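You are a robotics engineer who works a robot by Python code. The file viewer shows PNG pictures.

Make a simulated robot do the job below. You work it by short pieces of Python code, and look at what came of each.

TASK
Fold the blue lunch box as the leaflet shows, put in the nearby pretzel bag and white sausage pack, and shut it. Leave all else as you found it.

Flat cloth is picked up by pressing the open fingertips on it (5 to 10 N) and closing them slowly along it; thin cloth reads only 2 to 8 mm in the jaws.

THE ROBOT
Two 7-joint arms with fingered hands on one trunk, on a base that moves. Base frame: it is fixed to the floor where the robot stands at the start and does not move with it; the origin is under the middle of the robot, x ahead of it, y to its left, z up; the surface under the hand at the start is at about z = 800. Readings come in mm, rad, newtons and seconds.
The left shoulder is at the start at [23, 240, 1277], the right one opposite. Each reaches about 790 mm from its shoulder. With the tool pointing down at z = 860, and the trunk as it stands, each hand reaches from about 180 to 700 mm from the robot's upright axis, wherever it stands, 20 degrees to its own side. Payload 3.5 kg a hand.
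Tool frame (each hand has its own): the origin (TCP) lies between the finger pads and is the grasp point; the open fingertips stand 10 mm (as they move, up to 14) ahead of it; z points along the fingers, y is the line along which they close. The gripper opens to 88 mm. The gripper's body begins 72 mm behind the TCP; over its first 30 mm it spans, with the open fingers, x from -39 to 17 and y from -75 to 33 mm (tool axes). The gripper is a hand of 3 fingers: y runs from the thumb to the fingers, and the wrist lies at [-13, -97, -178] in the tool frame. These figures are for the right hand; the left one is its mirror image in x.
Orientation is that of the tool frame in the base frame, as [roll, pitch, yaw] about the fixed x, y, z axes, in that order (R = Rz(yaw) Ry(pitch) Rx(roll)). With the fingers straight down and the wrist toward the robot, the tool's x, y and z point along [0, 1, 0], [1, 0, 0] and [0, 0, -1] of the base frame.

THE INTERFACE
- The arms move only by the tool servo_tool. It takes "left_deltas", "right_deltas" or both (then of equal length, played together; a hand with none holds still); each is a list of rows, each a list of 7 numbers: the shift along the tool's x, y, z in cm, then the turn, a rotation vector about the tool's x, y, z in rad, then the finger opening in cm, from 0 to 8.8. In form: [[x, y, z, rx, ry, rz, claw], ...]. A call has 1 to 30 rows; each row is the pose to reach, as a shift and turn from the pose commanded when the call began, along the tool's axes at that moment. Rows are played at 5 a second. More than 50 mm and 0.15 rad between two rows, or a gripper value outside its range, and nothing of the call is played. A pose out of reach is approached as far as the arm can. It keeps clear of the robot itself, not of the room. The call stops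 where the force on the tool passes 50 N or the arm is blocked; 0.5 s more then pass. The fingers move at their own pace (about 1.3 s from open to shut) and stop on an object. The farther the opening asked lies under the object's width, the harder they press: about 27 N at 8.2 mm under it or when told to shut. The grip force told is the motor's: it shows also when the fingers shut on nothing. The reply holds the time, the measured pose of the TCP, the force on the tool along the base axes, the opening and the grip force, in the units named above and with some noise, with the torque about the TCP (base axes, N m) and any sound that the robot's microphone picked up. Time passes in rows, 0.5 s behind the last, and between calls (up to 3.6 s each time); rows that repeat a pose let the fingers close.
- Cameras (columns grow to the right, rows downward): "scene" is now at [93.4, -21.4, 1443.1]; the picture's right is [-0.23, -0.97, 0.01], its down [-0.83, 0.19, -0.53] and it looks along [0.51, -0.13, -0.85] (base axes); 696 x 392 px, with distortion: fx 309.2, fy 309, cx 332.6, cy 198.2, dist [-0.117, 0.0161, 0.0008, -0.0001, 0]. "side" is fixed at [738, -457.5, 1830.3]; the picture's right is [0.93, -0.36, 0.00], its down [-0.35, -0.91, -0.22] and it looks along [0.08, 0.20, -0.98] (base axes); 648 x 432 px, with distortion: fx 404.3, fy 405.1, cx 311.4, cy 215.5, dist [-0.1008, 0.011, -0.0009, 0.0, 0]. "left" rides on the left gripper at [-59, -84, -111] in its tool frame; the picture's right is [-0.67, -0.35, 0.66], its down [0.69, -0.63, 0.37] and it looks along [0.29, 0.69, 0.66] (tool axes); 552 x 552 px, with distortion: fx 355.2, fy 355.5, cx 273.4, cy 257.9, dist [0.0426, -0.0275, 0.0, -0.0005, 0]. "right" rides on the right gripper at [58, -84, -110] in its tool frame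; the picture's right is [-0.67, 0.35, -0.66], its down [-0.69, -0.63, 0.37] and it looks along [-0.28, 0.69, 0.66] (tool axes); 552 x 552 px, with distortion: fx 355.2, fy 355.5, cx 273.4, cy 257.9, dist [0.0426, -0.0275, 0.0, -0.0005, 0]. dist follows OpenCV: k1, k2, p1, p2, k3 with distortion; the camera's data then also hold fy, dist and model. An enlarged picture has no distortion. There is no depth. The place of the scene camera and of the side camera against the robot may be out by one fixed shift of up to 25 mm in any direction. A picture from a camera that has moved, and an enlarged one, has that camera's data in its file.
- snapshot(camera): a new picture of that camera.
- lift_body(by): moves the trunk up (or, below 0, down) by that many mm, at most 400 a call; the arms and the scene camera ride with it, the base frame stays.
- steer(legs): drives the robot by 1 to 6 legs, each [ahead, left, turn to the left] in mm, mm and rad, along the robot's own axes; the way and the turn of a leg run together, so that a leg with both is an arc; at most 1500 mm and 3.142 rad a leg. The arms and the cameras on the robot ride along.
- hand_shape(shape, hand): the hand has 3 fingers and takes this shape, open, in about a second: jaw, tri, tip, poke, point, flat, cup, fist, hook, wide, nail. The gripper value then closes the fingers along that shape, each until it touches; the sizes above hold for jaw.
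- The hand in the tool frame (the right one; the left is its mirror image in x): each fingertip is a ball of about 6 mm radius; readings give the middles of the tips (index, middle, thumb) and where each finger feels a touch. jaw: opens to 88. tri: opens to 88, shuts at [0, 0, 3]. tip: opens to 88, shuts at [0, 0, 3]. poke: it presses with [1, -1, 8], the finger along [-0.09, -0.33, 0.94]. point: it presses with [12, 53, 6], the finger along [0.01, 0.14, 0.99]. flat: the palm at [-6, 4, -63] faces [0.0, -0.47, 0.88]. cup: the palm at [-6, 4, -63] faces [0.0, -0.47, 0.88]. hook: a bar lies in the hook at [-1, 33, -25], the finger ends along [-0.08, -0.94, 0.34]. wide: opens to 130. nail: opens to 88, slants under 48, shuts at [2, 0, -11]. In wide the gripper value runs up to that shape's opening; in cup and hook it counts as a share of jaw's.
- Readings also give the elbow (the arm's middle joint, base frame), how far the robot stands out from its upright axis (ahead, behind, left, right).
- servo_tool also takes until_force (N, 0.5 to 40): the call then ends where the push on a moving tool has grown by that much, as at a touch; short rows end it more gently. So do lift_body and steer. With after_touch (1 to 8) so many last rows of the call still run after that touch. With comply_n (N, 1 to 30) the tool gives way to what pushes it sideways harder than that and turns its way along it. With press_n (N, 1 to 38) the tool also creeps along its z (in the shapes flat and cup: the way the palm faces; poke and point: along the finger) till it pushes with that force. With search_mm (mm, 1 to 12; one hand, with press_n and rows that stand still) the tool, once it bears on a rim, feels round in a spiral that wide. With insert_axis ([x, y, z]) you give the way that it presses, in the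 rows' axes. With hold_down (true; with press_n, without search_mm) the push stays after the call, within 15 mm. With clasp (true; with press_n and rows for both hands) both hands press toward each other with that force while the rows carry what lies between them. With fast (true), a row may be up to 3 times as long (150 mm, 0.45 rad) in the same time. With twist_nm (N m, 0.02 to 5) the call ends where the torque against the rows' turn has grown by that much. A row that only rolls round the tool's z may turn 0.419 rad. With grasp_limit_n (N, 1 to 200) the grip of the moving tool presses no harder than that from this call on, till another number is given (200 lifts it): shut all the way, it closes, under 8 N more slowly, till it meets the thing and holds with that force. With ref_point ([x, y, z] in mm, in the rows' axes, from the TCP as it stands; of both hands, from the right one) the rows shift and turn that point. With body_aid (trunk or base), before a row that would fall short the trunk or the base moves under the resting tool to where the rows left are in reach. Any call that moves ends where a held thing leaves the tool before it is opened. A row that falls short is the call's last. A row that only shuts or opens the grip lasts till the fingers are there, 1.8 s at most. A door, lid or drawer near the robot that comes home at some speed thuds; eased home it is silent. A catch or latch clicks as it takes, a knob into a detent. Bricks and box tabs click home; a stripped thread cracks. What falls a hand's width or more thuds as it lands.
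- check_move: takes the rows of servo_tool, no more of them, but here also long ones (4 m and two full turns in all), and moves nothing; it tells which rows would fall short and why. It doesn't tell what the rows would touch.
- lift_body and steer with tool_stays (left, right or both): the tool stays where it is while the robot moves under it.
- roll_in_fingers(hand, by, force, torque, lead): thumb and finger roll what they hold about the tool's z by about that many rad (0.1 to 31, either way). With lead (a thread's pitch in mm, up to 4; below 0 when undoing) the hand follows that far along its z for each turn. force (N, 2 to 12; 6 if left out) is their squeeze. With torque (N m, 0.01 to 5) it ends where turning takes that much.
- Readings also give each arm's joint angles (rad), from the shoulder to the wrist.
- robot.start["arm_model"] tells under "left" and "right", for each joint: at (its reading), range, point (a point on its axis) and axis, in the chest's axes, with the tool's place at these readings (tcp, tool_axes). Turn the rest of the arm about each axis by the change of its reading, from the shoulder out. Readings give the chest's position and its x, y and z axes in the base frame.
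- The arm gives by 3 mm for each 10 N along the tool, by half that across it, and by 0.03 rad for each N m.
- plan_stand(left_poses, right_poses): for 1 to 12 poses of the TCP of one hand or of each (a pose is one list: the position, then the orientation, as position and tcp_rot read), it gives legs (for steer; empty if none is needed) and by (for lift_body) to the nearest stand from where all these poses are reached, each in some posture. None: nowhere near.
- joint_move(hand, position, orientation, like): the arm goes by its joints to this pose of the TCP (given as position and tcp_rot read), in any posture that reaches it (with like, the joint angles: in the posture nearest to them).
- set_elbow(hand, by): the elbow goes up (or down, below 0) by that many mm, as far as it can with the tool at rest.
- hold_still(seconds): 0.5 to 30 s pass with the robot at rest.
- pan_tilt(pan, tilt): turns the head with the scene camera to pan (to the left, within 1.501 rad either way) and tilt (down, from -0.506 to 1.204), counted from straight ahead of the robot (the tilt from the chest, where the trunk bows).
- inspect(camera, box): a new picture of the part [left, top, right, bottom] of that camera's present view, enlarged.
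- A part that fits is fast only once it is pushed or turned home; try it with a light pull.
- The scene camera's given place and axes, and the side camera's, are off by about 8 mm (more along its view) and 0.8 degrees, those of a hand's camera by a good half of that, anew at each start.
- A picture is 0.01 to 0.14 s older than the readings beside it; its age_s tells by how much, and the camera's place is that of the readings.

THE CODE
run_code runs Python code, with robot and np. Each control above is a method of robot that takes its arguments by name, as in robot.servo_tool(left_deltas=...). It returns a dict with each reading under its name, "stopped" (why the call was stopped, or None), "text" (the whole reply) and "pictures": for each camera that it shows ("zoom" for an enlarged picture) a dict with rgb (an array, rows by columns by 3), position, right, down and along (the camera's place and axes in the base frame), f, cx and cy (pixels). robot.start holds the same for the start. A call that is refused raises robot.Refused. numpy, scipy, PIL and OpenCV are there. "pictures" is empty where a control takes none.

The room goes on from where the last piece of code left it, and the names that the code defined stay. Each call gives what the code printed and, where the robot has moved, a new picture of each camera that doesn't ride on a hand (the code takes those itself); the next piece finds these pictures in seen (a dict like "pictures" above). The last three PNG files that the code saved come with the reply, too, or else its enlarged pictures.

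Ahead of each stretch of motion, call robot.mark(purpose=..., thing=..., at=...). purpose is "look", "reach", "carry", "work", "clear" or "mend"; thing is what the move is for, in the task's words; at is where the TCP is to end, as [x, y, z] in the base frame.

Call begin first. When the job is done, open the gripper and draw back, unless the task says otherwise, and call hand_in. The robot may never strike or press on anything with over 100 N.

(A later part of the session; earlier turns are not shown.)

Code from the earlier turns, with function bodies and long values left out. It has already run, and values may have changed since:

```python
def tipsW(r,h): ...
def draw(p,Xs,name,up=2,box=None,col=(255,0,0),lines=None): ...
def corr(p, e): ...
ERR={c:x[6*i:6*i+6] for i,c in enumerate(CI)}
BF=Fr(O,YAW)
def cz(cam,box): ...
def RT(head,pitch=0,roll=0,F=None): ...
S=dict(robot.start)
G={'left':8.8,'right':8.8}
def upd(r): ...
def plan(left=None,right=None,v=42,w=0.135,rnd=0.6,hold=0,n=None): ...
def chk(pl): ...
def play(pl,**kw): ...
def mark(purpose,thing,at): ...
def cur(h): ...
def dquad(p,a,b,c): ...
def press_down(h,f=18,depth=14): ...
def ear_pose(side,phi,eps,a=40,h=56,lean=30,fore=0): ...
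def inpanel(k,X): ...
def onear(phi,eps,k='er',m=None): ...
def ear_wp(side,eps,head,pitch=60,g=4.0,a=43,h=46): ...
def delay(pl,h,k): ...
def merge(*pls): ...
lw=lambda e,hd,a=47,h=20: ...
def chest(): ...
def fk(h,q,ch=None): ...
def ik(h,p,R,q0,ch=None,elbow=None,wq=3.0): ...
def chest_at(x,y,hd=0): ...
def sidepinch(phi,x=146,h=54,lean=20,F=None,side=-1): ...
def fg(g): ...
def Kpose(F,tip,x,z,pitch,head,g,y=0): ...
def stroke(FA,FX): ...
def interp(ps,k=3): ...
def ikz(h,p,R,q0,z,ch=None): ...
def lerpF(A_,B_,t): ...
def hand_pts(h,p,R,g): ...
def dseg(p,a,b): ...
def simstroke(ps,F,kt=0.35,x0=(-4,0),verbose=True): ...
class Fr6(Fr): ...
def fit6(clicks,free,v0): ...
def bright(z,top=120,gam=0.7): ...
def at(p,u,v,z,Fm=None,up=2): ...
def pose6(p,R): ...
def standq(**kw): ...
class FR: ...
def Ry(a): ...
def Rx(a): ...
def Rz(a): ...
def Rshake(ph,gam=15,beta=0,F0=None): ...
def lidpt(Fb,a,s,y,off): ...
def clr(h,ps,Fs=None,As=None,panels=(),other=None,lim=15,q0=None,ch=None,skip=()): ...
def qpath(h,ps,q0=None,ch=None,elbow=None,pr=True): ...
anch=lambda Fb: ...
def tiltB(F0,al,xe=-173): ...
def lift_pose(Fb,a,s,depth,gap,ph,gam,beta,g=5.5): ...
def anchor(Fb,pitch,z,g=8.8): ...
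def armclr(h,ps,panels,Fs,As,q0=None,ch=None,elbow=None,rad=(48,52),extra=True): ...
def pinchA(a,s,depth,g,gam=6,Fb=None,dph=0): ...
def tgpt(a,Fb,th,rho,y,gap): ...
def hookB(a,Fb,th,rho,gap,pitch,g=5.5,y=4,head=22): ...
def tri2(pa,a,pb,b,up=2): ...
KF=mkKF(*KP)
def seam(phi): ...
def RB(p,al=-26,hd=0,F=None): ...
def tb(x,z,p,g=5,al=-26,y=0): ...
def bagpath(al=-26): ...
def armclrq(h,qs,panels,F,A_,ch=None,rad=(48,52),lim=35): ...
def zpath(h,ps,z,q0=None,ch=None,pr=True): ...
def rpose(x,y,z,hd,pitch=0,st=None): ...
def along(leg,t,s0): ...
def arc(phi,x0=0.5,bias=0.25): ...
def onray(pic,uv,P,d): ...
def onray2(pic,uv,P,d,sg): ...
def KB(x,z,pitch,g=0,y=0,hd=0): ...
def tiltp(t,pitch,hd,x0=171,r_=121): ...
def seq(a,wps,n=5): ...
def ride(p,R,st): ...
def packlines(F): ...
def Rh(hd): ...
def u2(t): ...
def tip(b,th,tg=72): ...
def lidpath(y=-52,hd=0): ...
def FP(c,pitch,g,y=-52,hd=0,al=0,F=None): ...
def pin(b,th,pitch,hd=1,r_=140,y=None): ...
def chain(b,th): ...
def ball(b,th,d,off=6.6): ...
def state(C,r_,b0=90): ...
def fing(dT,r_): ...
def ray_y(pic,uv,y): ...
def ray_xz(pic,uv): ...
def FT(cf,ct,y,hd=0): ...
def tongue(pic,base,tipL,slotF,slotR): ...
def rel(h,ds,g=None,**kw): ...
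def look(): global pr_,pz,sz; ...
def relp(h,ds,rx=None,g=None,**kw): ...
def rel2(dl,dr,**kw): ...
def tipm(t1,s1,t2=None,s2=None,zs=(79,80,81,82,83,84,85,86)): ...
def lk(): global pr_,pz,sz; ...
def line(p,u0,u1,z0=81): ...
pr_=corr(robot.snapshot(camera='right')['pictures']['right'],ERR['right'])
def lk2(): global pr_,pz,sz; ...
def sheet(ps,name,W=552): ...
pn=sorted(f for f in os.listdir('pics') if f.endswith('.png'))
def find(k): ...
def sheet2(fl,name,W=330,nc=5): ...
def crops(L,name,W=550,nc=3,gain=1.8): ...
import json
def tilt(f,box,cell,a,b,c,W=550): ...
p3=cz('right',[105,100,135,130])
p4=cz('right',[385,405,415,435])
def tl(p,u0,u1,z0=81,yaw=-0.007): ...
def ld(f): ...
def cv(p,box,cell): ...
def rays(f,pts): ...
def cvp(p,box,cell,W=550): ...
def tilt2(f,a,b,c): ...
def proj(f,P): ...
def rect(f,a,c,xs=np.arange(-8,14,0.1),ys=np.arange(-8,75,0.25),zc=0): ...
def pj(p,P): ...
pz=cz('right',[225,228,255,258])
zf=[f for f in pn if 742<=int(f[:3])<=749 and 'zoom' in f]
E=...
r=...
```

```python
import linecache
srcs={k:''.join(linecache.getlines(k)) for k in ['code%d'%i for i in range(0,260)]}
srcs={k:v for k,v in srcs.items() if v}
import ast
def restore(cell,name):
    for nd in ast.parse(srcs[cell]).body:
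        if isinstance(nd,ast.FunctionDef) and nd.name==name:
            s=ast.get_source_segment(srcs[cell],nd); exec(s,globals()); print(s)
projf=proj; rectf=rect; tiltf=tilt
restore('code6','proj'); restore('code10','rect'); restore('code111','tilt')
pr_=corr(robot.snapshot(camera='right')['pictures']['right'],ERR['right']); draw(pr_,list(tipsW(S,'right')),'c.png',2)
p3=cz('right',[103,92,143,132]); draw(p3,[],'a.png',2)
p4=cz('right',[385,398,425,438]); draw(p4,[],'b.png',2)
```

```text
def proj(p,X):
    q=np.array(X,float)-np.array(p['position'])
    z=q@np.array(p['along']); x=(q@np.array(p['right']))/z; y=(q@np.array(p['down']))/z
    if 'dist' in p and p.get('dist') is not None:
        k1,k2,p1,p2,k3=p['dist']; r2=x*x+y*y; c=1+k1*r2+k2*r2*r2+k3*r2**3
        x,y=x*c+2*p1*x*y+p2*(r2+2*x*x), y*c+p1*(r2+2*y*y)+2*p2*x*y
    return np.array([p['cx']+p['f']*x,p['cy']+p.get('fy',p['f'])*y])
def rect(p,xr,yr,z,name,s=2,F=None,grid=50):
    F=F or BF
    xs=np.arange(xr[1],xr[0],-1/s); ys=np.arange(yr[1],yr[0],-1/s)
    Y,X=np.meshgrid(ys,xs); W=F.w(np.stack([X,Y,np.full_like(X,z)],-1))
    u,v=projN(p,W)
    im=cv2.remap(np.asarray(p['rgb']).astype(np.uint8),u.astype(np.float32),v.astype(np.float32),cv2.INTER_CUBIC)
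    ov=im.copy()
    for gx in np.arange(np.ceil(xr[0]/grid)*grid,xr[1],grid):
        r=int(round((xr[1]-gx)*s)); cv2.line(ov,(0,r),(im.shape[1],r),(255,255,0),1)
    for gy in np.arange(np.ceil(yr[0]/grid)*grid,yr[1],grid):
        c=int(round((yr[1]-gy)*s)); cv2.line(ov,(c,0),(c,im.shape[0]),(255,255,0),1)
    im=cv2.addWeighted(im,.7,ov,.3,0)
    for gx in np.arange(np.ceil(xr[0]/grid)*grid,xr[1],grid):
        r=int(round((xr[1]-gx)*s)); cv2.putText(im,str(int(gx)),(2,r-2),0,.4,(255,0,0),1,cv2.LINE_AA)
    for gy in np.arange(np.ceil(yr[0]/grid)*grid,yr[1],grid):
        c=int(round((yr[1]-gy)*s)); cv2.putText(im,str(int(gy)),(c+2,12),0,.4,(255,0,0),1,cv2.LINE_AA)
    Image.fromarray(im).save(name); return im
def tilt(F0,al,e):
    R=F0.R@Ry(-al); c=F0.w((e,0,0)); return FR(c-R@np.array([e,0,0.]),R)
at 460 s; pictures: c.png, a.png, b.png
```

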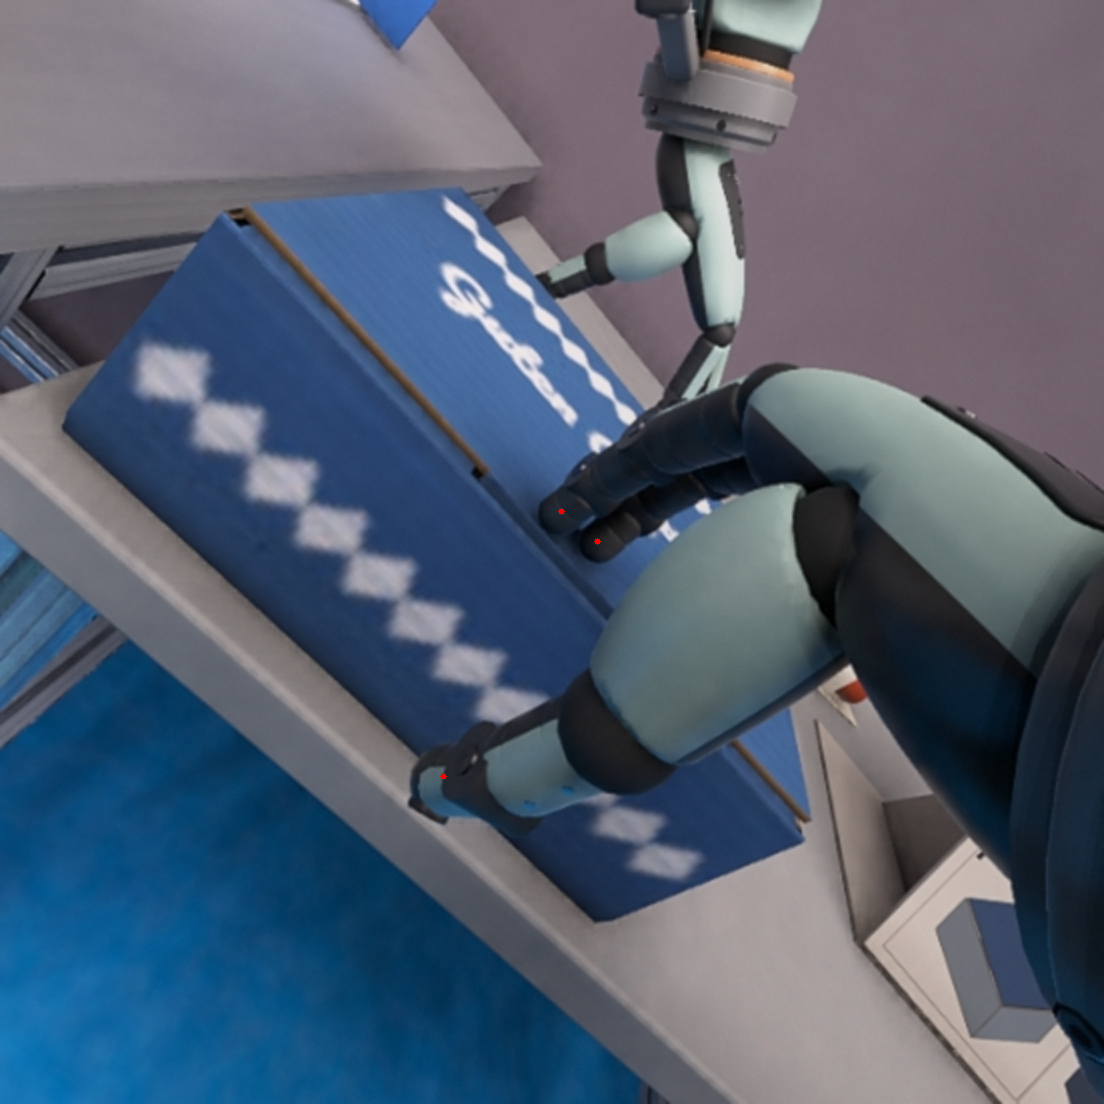

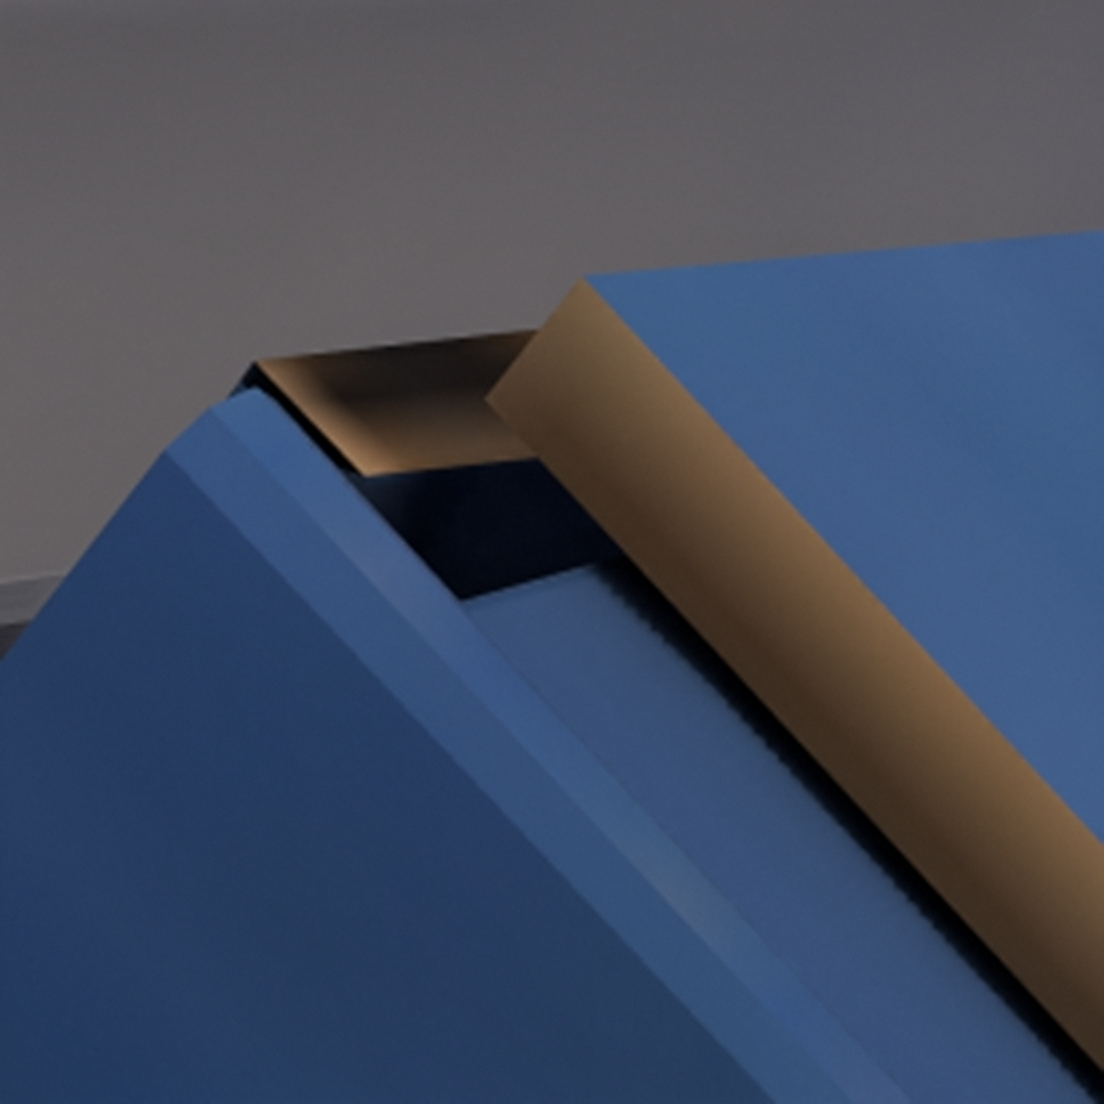

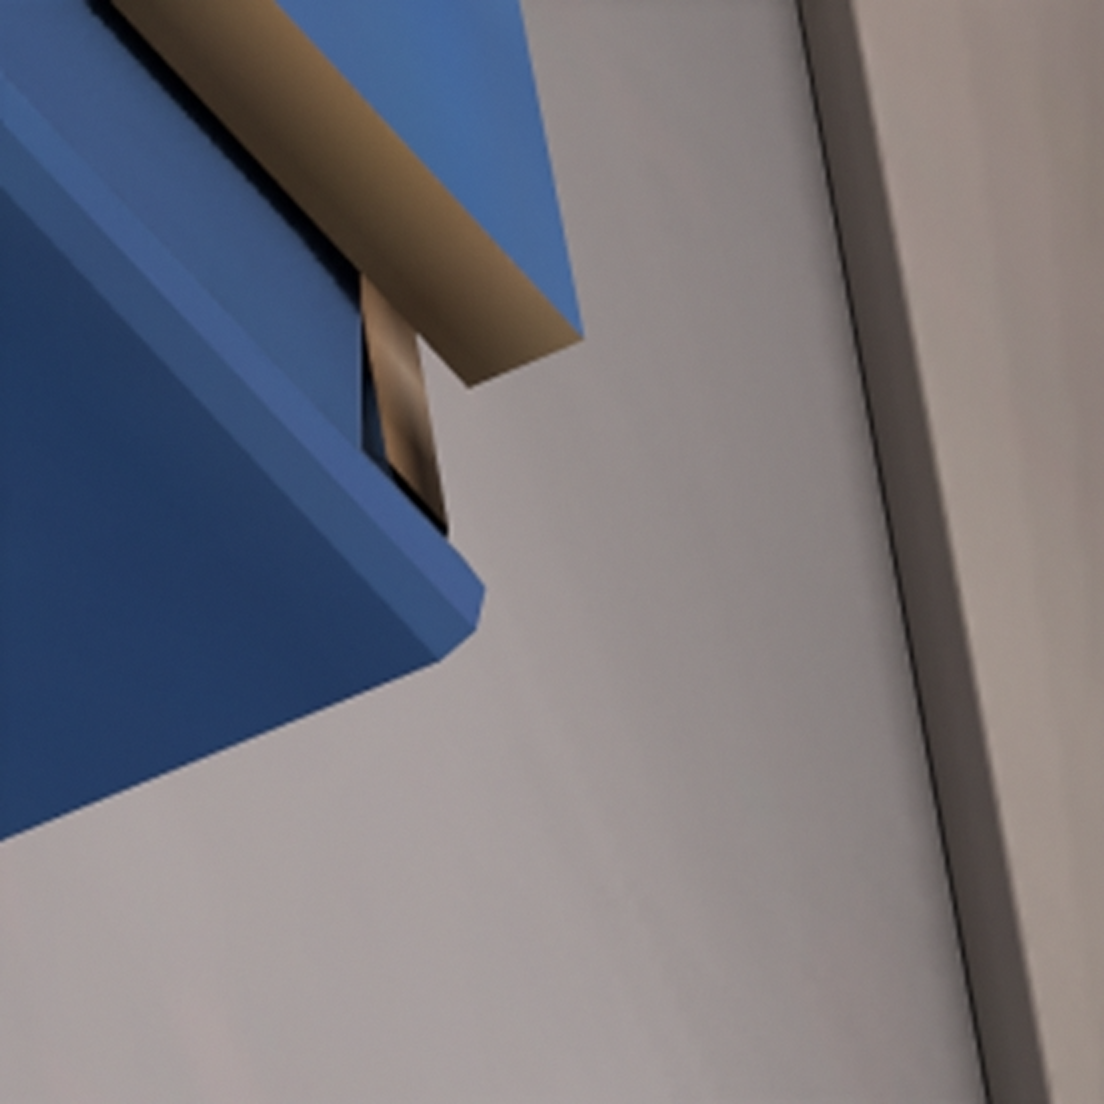

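```python
print('L',tl(p3,(462,601),(617,556)),'side wall',tl(p3,(257,361),(538,329),78.8),'lid',tl(p3,(584,275),(1100,230),85.5))
print('R',tl(p4,(361,449),(361,275)),'side wall',tl(p4,(448,530),(416,335),78.8),'lid',tl(p4,(584,339),(520,2),85.5))
print(r['text'])
```

```text
L (9.0, array([ 3.85, -0.03,  0.61])) side wall (1.1, array([ 8.07, -0.06,  0.15])) lid (0.2, array([16.11, -0.11,  0.06]))
R (8.6, array([ 4.1 , -0.03,  0.62])) side wall (0.4, array([ 5.04, -0.04,  0.03])) lid (-0.0, array([ 8.78, -0.06, -0.  ]))
time_s: 459.9
left_position: [539.9, 7.1, 865.8]
left_tcp_rot: [-3.132, 0.0, 0.287]
left_ft_force: [0.0, -0.2, -0.2]
left_mean force: [0.08, 0.06, -0.18]
left_wrist_torque: [-0.03, -0.02, -0.01]
left_width: 84.2
left_grasp_force: 0.1
left_shape: jaw
left_fingertips: [[-4.4, 49.4, 2.5], [9.6, 48.5, 3.9], [-0.4, -49.5, 1.8]]
left_joint angles: [0.976, 0.229, -0.414, 1.1, 1.606, -1.703, -0.443]
left_elbow: [249.8, 171.4, 1009.8]
right_position: [324.0, -54.6, 880.3]
right_tcp_rot: [2.824, 0.007, 1.878]
right_ft_force: [-4.0, -3.4, 36.7]
right_mean force: [-5.02, -3.41, 36.78]
right_wrist_torque: [0.26, -1.54, -0.13]
right_width: 64.9
right_grasp_force: 0.1
right_shape: jaw
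right_fingertips: [[4.6, 36.8, 3.0], [-8.9, 38.9, 3.1], [0.7, -37.5, 2.3]]
right_touch: [[6.7, 38.2, 9.6], [-7.9, 41.4, 10.5], -]
right_joint angles: [0.777, 0.328, -1.388, 2.257, 0.738, -2.555, 2.457]
right_elbow: [321.0, -356.0, 952.4]
right joints allow a turn about the tool's z of: [0.698, -2.618]
trunk travel left (down, up): [-256.0, 199.0]
robot x, y, heading: [12.5, -143.5, 0.237]
stands out: [612.0, 251.0, 323.0, 345.0]
chest position: [13.4, -141.6, 1181.1]
chest axes: [[0.9666, 0.234, -0.1042], [-0.2353, 0.9719, 0.0003], [0.1014, 0.0242, 0.9946]]
head pan, tilt: [-0.23, 0.983]
at 460 s; pictures: none, as the robot has not moved
```

```python
r=rel('right',[(0,0,-1.2),(0,0,-2.4),(0,0,-3.4),(0,0,-3.4),(0,0,-3.4),(0,0,-3.4),(0,0,-3.4)])
print(r.get('stopped'),[l for l in r['text'].split('\n') if 'heard' in l or 'touch' in l])
print(KF.l(tipsW(S,'right')).round(1).tolist(),(np.array(S['right_mean force'])@KF.R).round(1),S['right_ft_force'])
p3=cz('right',[103,92,143,132]); draw(p3,[],'a.png',2)
p4=cz('right',[385,398,425,438]); draw(p4,[],'b.png',2)
```

```text
None ['right_touch: [[6.8, 37.4, 8.4], [-7.9, 40.3, 8.8], -]']
[[-8.2, 9.5, 89.0], [-5.2, -3.8, 89.7], [-78.3, 0.4, 65.9]] [-1.8 -0.4 43. ] [-1.3, -1.1, 43.0]
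at 462 s; pictures: scene, side, a.png, b.png
```

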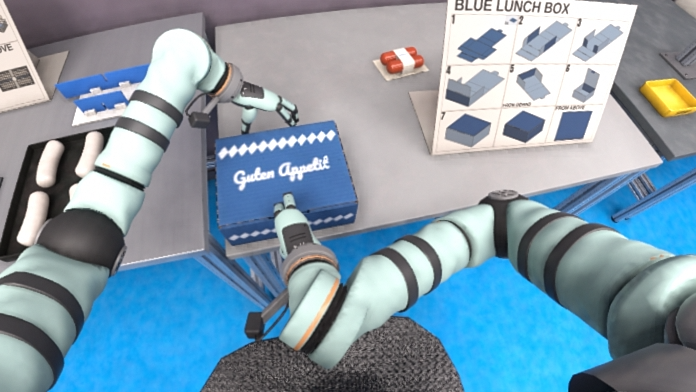

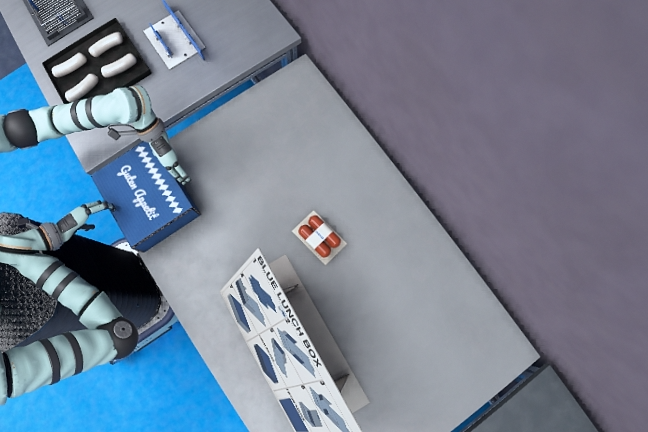

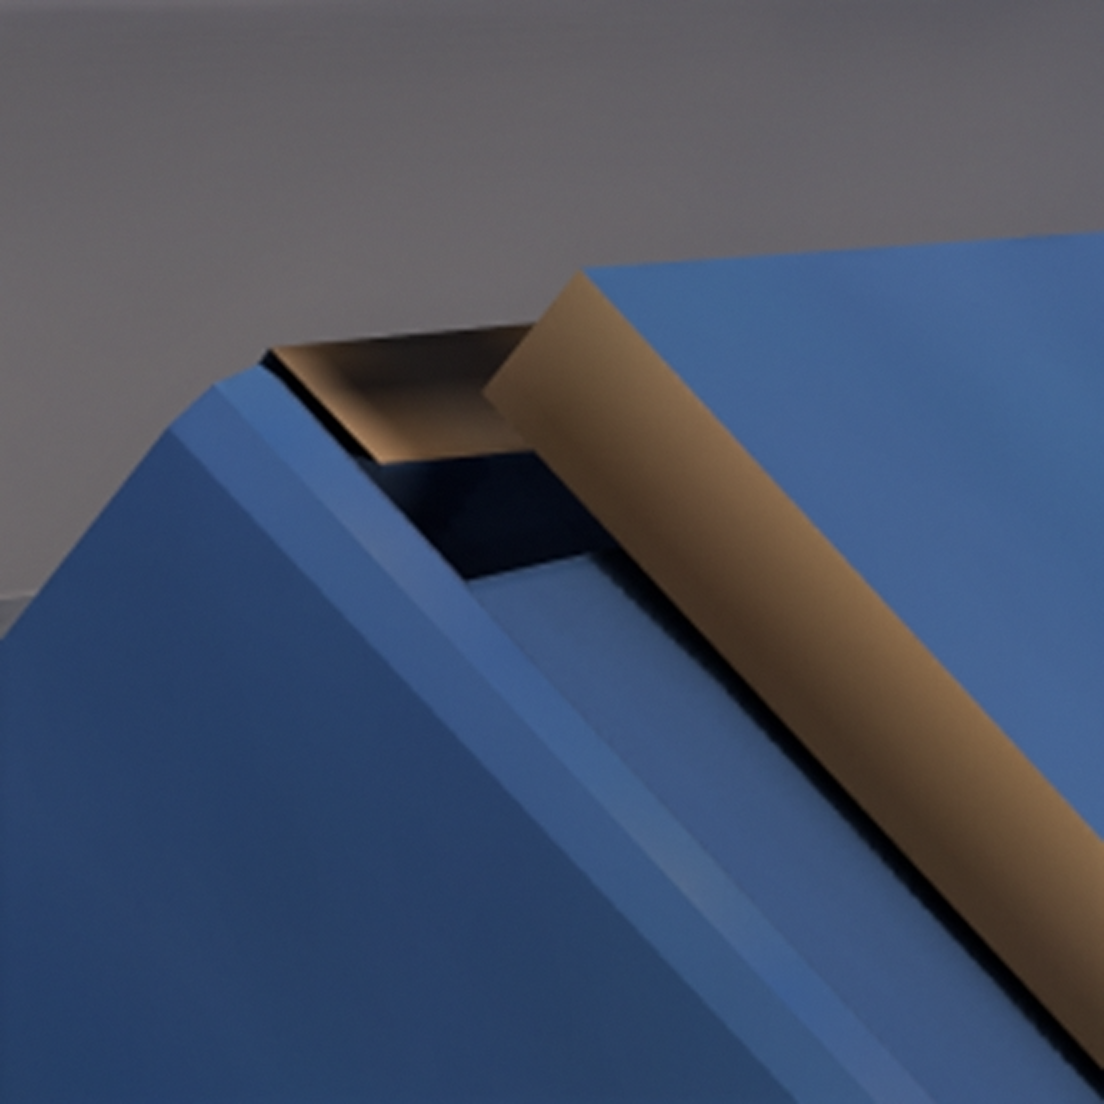

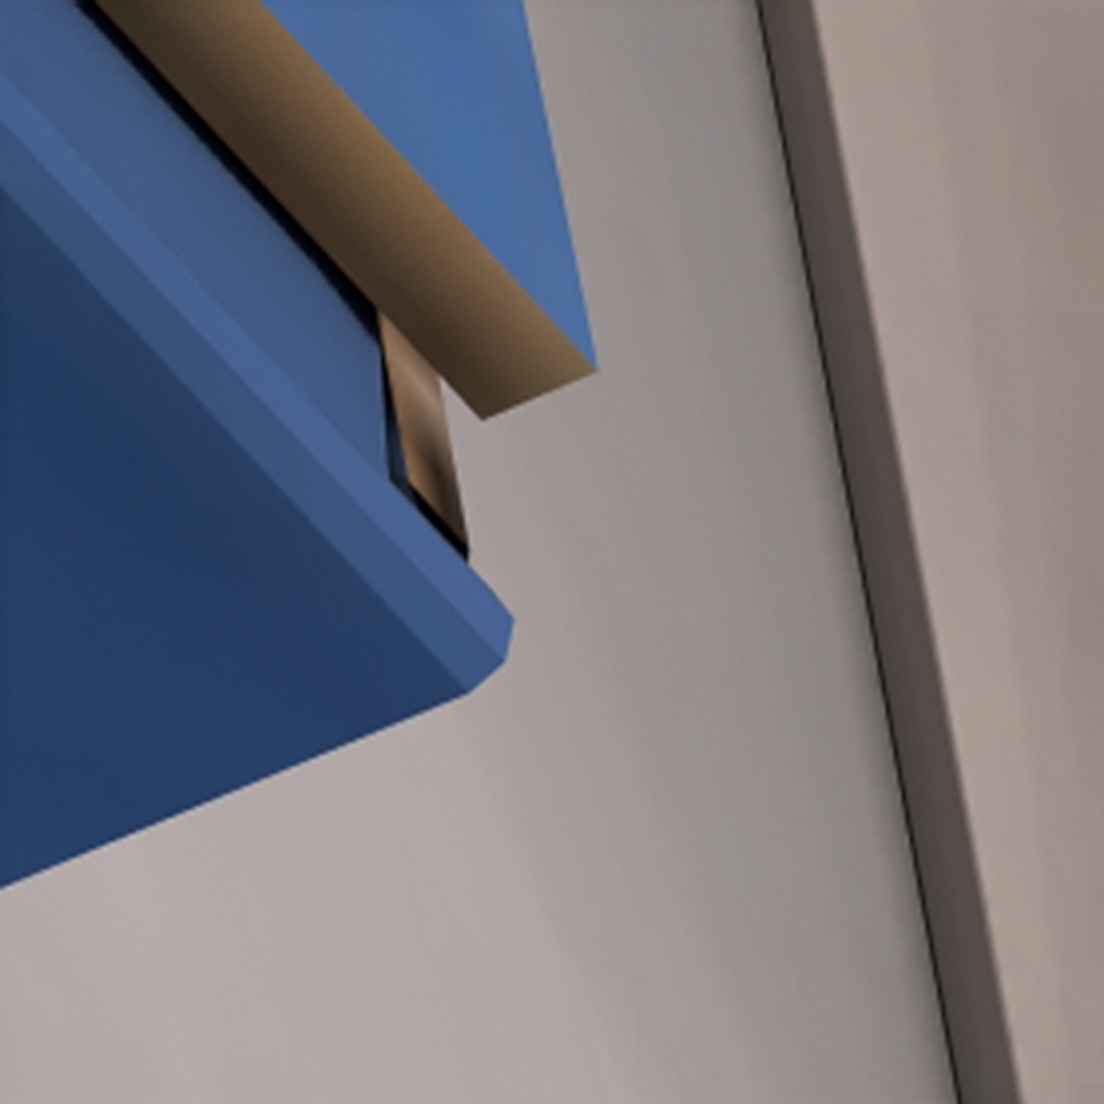

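```python
print('L',tl(p3,(468,581),(612,549)),'R',tl(p4,(389,478),(378,315)))
pL,RL=cur('left'); pR,RR=cur('right')
wl=[(BF.w((42,92,110)),RL,8.6,25),(BF.w((40,105,170)),RL,8.6),(BF.w((-10,200,215)),RL,8.6),(BF.w((-70,290,225)),RL,8.6)]
wr=[(pR+KF.R@np.array([1.5,0.7,27]),RR,G['right'],5),(pR+KF.R@np.array([-5,0,50]),RR,7.5,10)]
pl=plan(left=wl,right=wr); print(len(pl['left']),chk(pl))
```

```text
L (5.8, array([ 3.76, -0.03,  0.38])) R (5.6, array([ 3.93, -0.03,  0.39]))
10 every row is in reach
left fingertips at the last pose, as now bent (base frame): [[400.0, 129.0, 1022.0], [413.0, 134.0, 1021.0], [376.0, 224.0, 1022.0]]
right fingertips at the last pose, as now bent (base frame): [[358.0, -40.0, 919.0], [365.0, -52.0, 920.0], [290.0, -67.0, 900.0]]
at 462 s; pictures: scene, side
```

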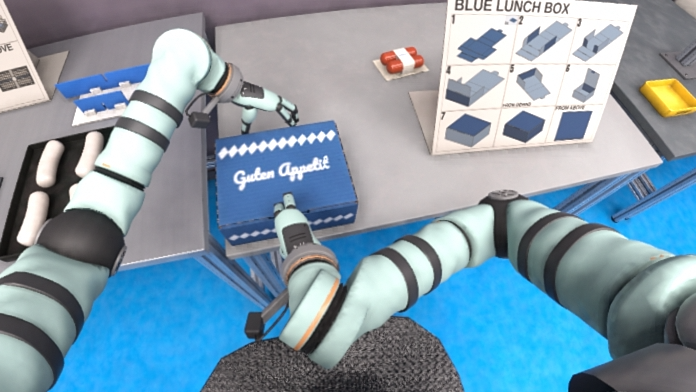

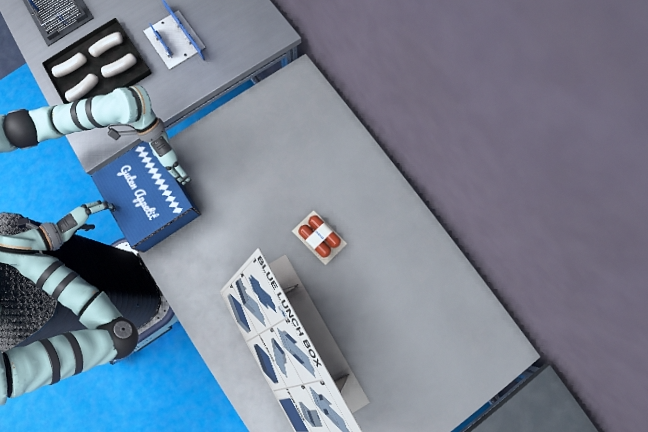

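```python
mark('clear','blue lunch box',wr[-1][0])
r=play(pl); print(r.get('stopped'),[l for l in r['text'].split('\n') if 'heard' in l or 'touch' in l],S['right_ft_force'])
pr_=corr(robot.snapshot(camera='right')['pictures']['right'],ERR['right']); draw(pr_,[],'c.png',2)
def zat(cam,pic,P,hw):
    u,v=proj(pic,KF.w(P)); return cz(cam,[int(u-hw),int(v-hw),int(u+hw),int(v+hw)])
p3=zat('right',pr_,(-17,107,82),20); draw(p3,[],'a.png',2)
p4=zat('right',pr_,(-17,-104,82),20); draw(p4,[],'b.png',2)
```

```text
None [] [-0.1, -0.3, 0.2]
at 464 s; pictures: scene, side, c.png, a.png, b.png
```

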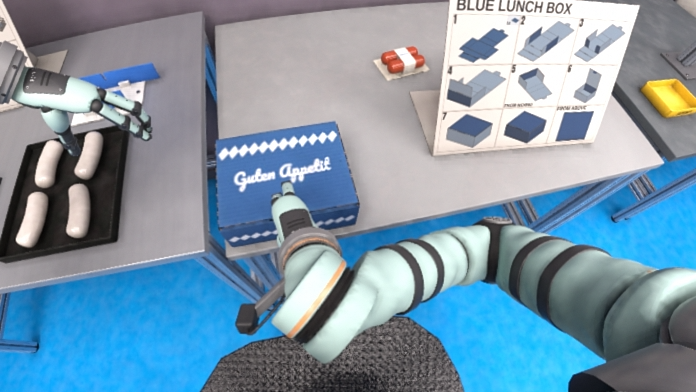

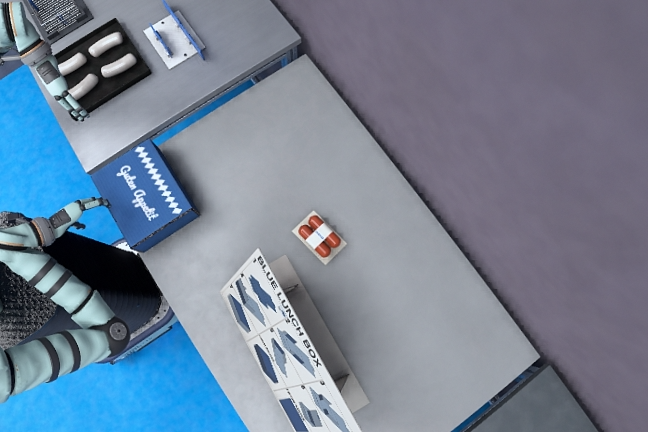

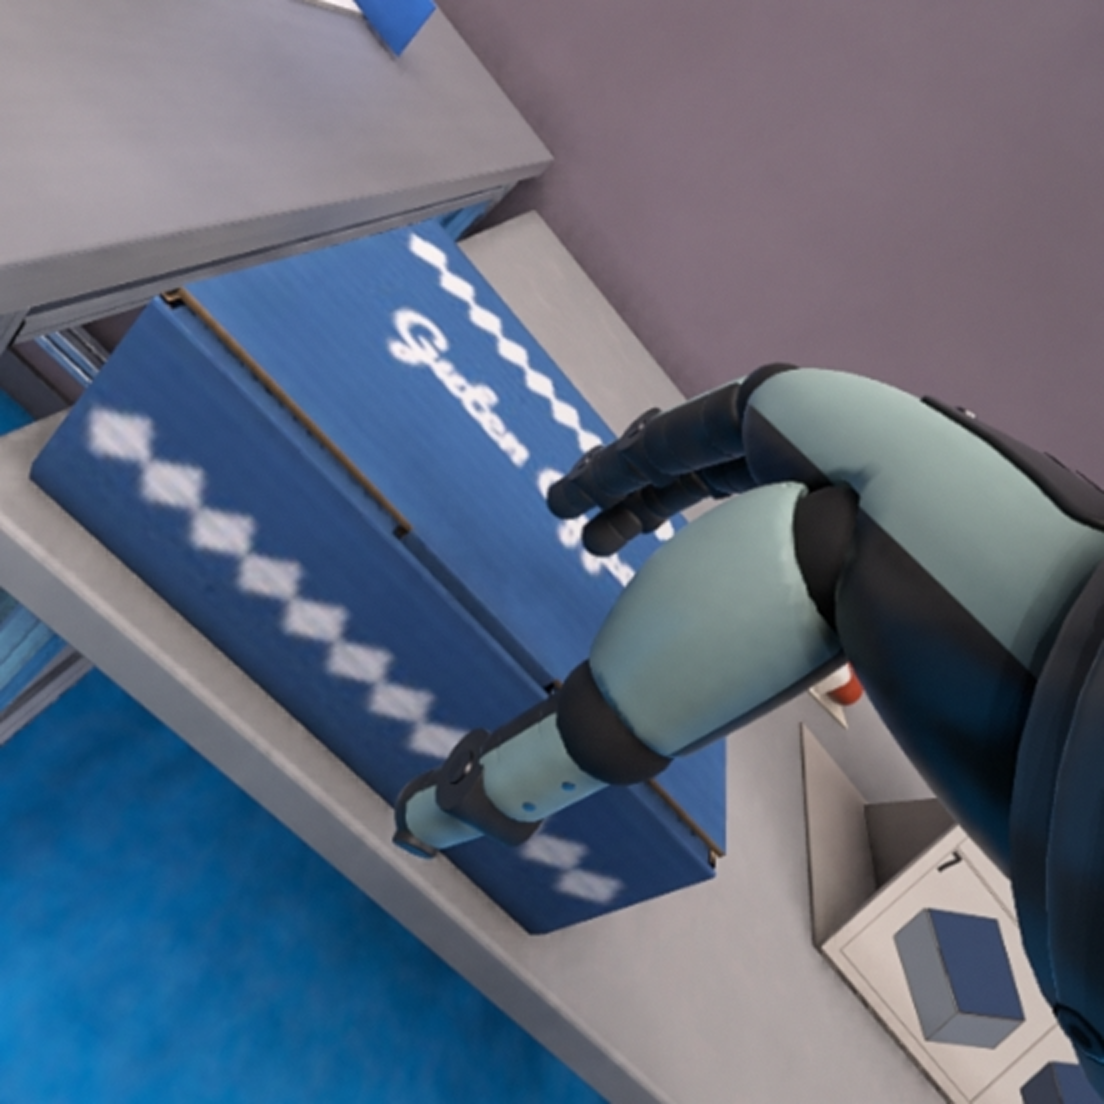

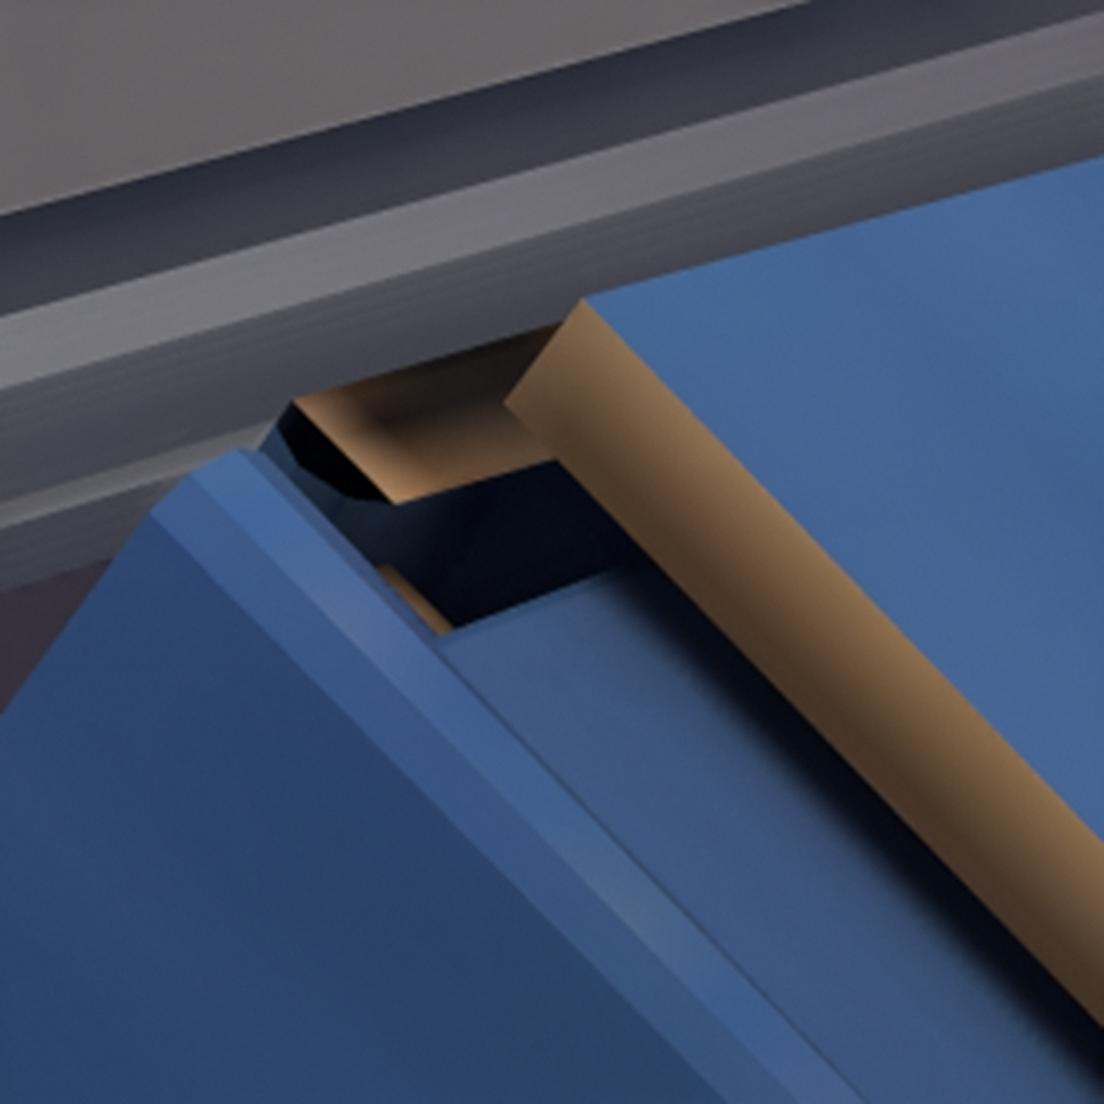

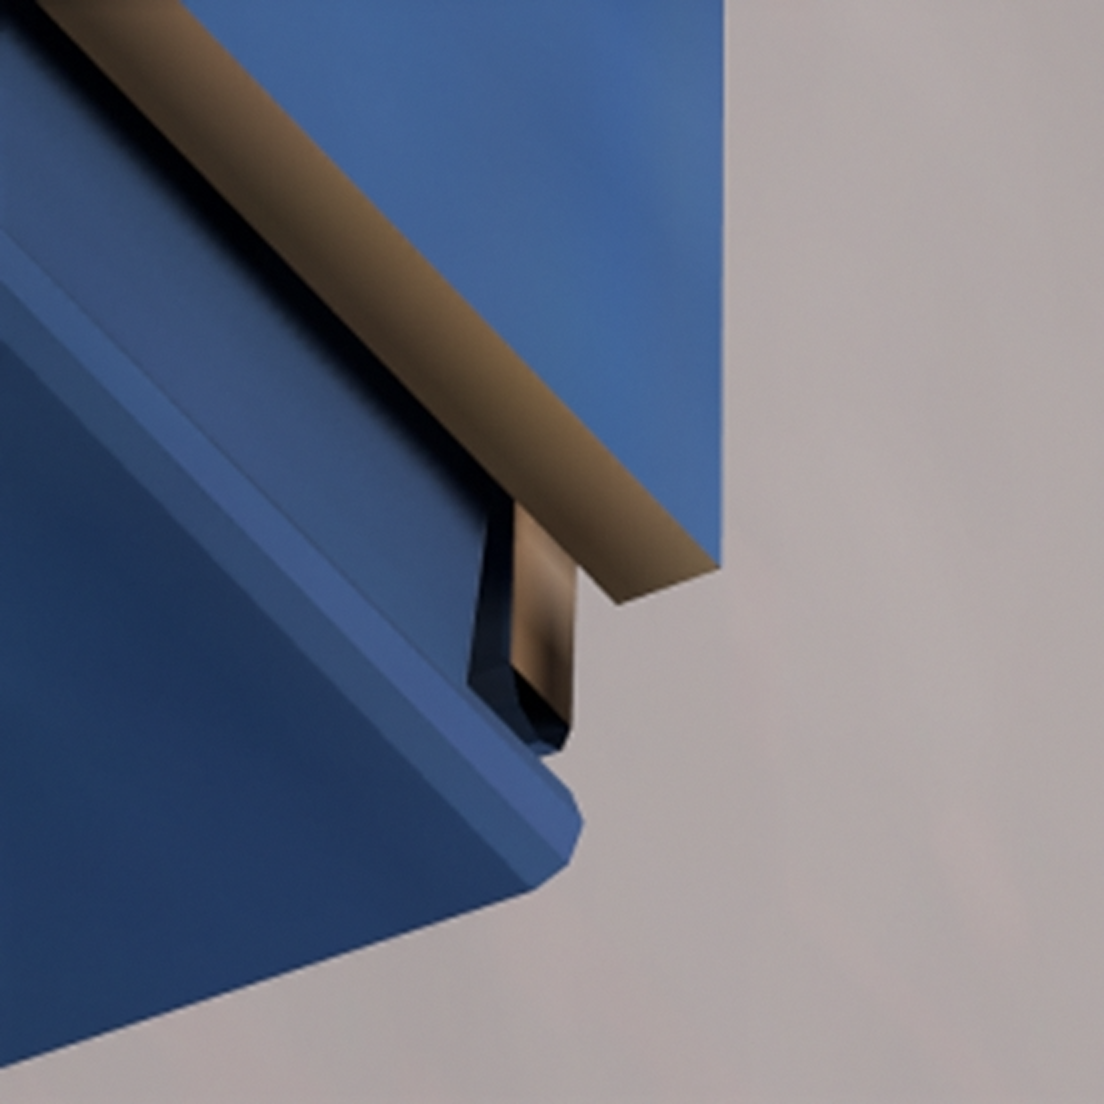

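```python
print('L',tl(p3,(440,637),(618,569)),'R',tl(p4,(467,684),(487,515)))
o3=np.array(p3['rgb']).copy()
r=upd(robot.hold_still(seconds=15)); print([l for l in r['text'].split('\n') if 'heard' in l])
p3=zat('right',pr_,(-17,107,82),20); draw(p3,[],'a.png',2)
p4=zat('right',pr_,(-17,-104,82),20); draw(p4,[],'b.png',2)
```

```text
L (5.8, array([ 4.28, -0.03,  0.44])) R (5.2, array([ 4.14, -0.03,  0.37]))
[]
at 479 s; pictures: scene, side, a.png, b.png
```

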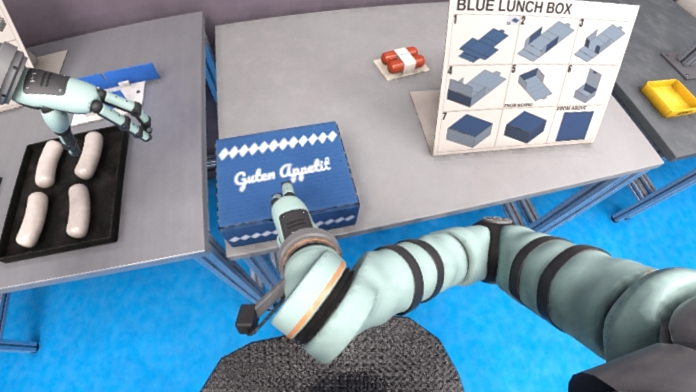

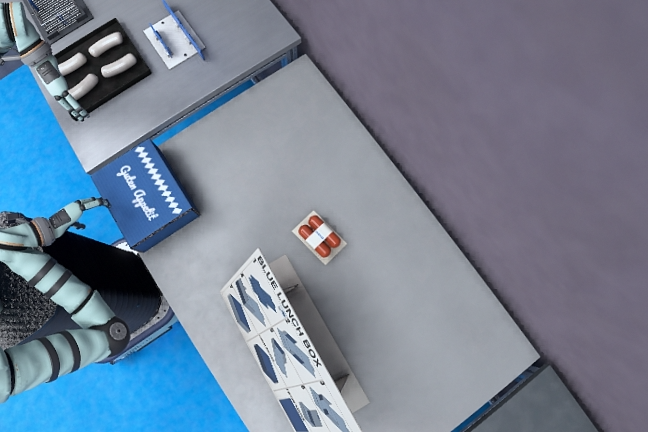

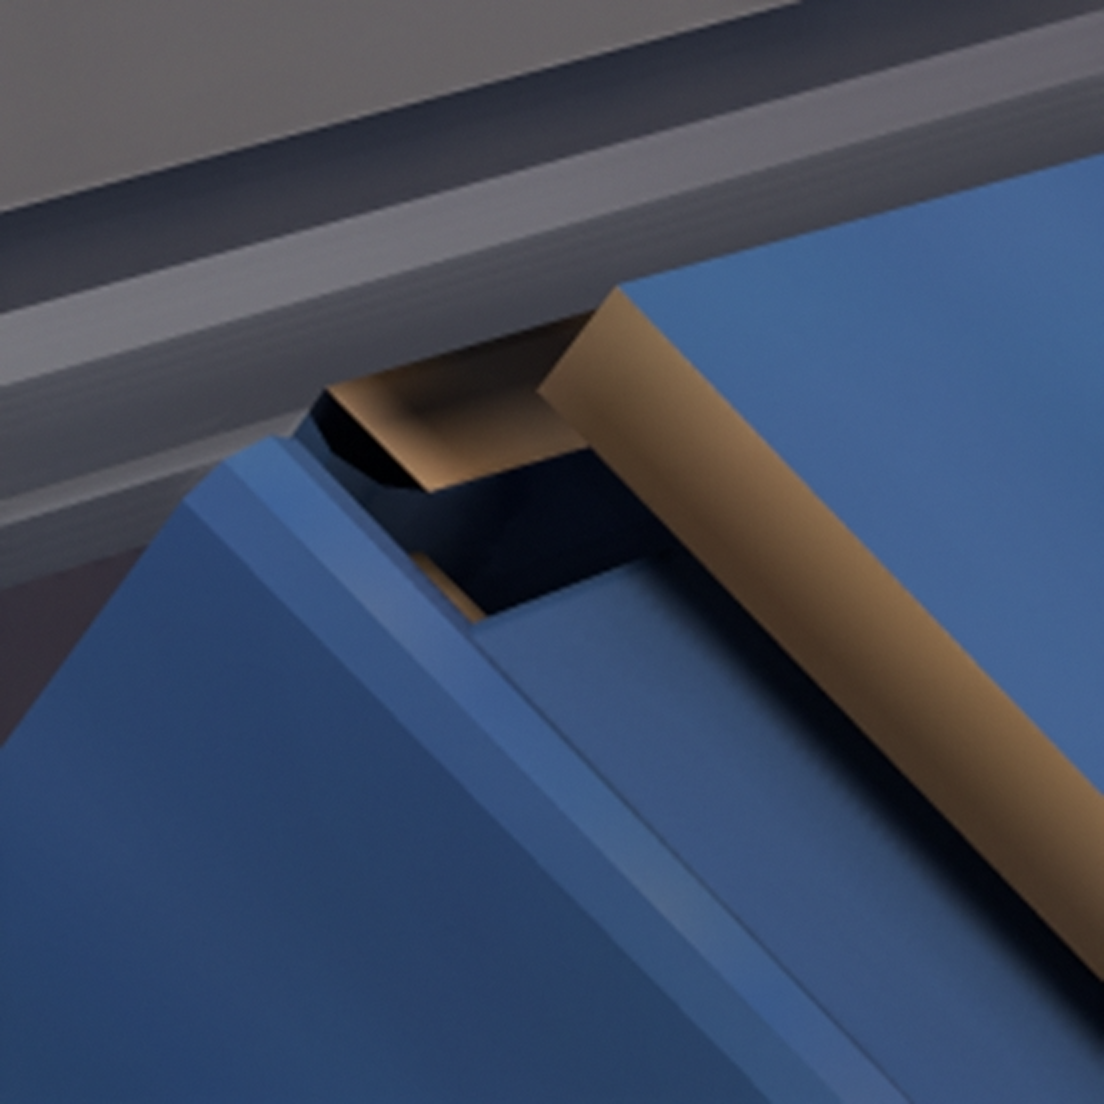

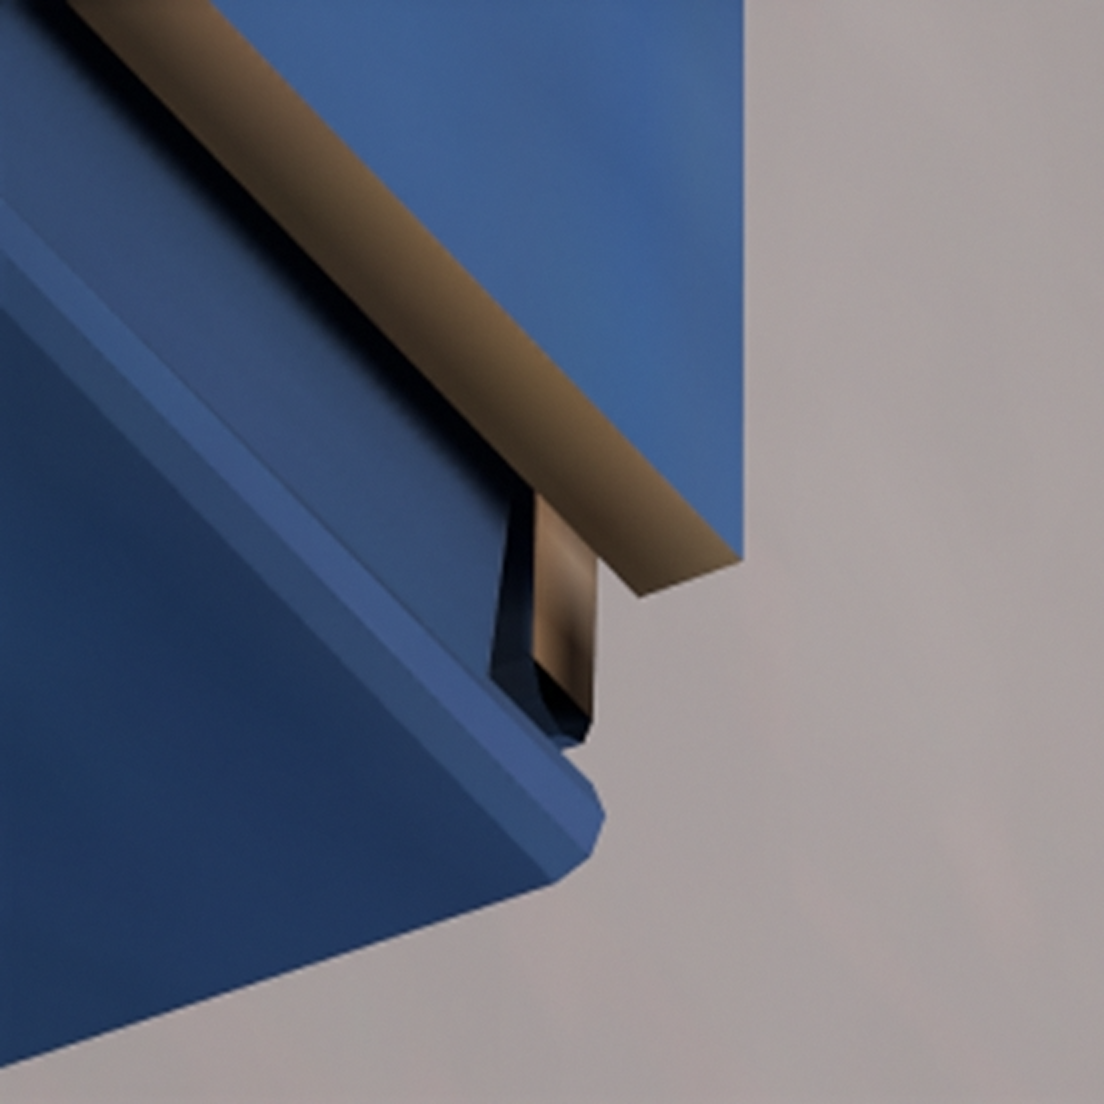

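```python
pR,RR=cur('right'); print(BF.l(pR).round(0), BF.l(np.array(S['right_elbow'])).round(0))
wr=[(pR+KF.R@np.array([-10,-15,55]),RR,8.8,30),(pR+KF.R@np.array([-25,-95,110]),RT(20,12),8.8,35)]
pl=plan(right=wr); t=chk(pl); print(len(pl['right']),t)
if t.startswith('every row'):
    mark('clear','blue lunch box',wr[-1][0])
    r=play(pl); print(r.get('stopped'),[l for l in r['text'].split('\n') if 'heard' in l or 'touch' in l],S['right_ft_force'],BF.l(np.array(S['right_elbow'])).round(0))
    f1=cz('scene',[190,100,390,270]); draw(f1,[],'a.png',2)
    f2=cz('side',[55,115,235,265]); draw(f2,[],'b.png',2)
```

```text
[-187.   79.  112.] [-292. -196.  128.]
6 right hand would fall short: row 3, 4, 5, 6 (row 3: joint 4, 6 at its end (1 is at the shoulder); short by 4.0 mm and 0.0 rad; the last pose is in reach with the trunk moved by 150.0 mm; with body_aid the robot looks for a place from which the rows are in reach)
right fingertips at the last pose, as now bent (base frame): [[355.0, -127.0, 1028.0], [363.0, -138.0, 1027.0], [287.0, -178.0, 1010.0]]
at 479 s; pictures: scene, side
```

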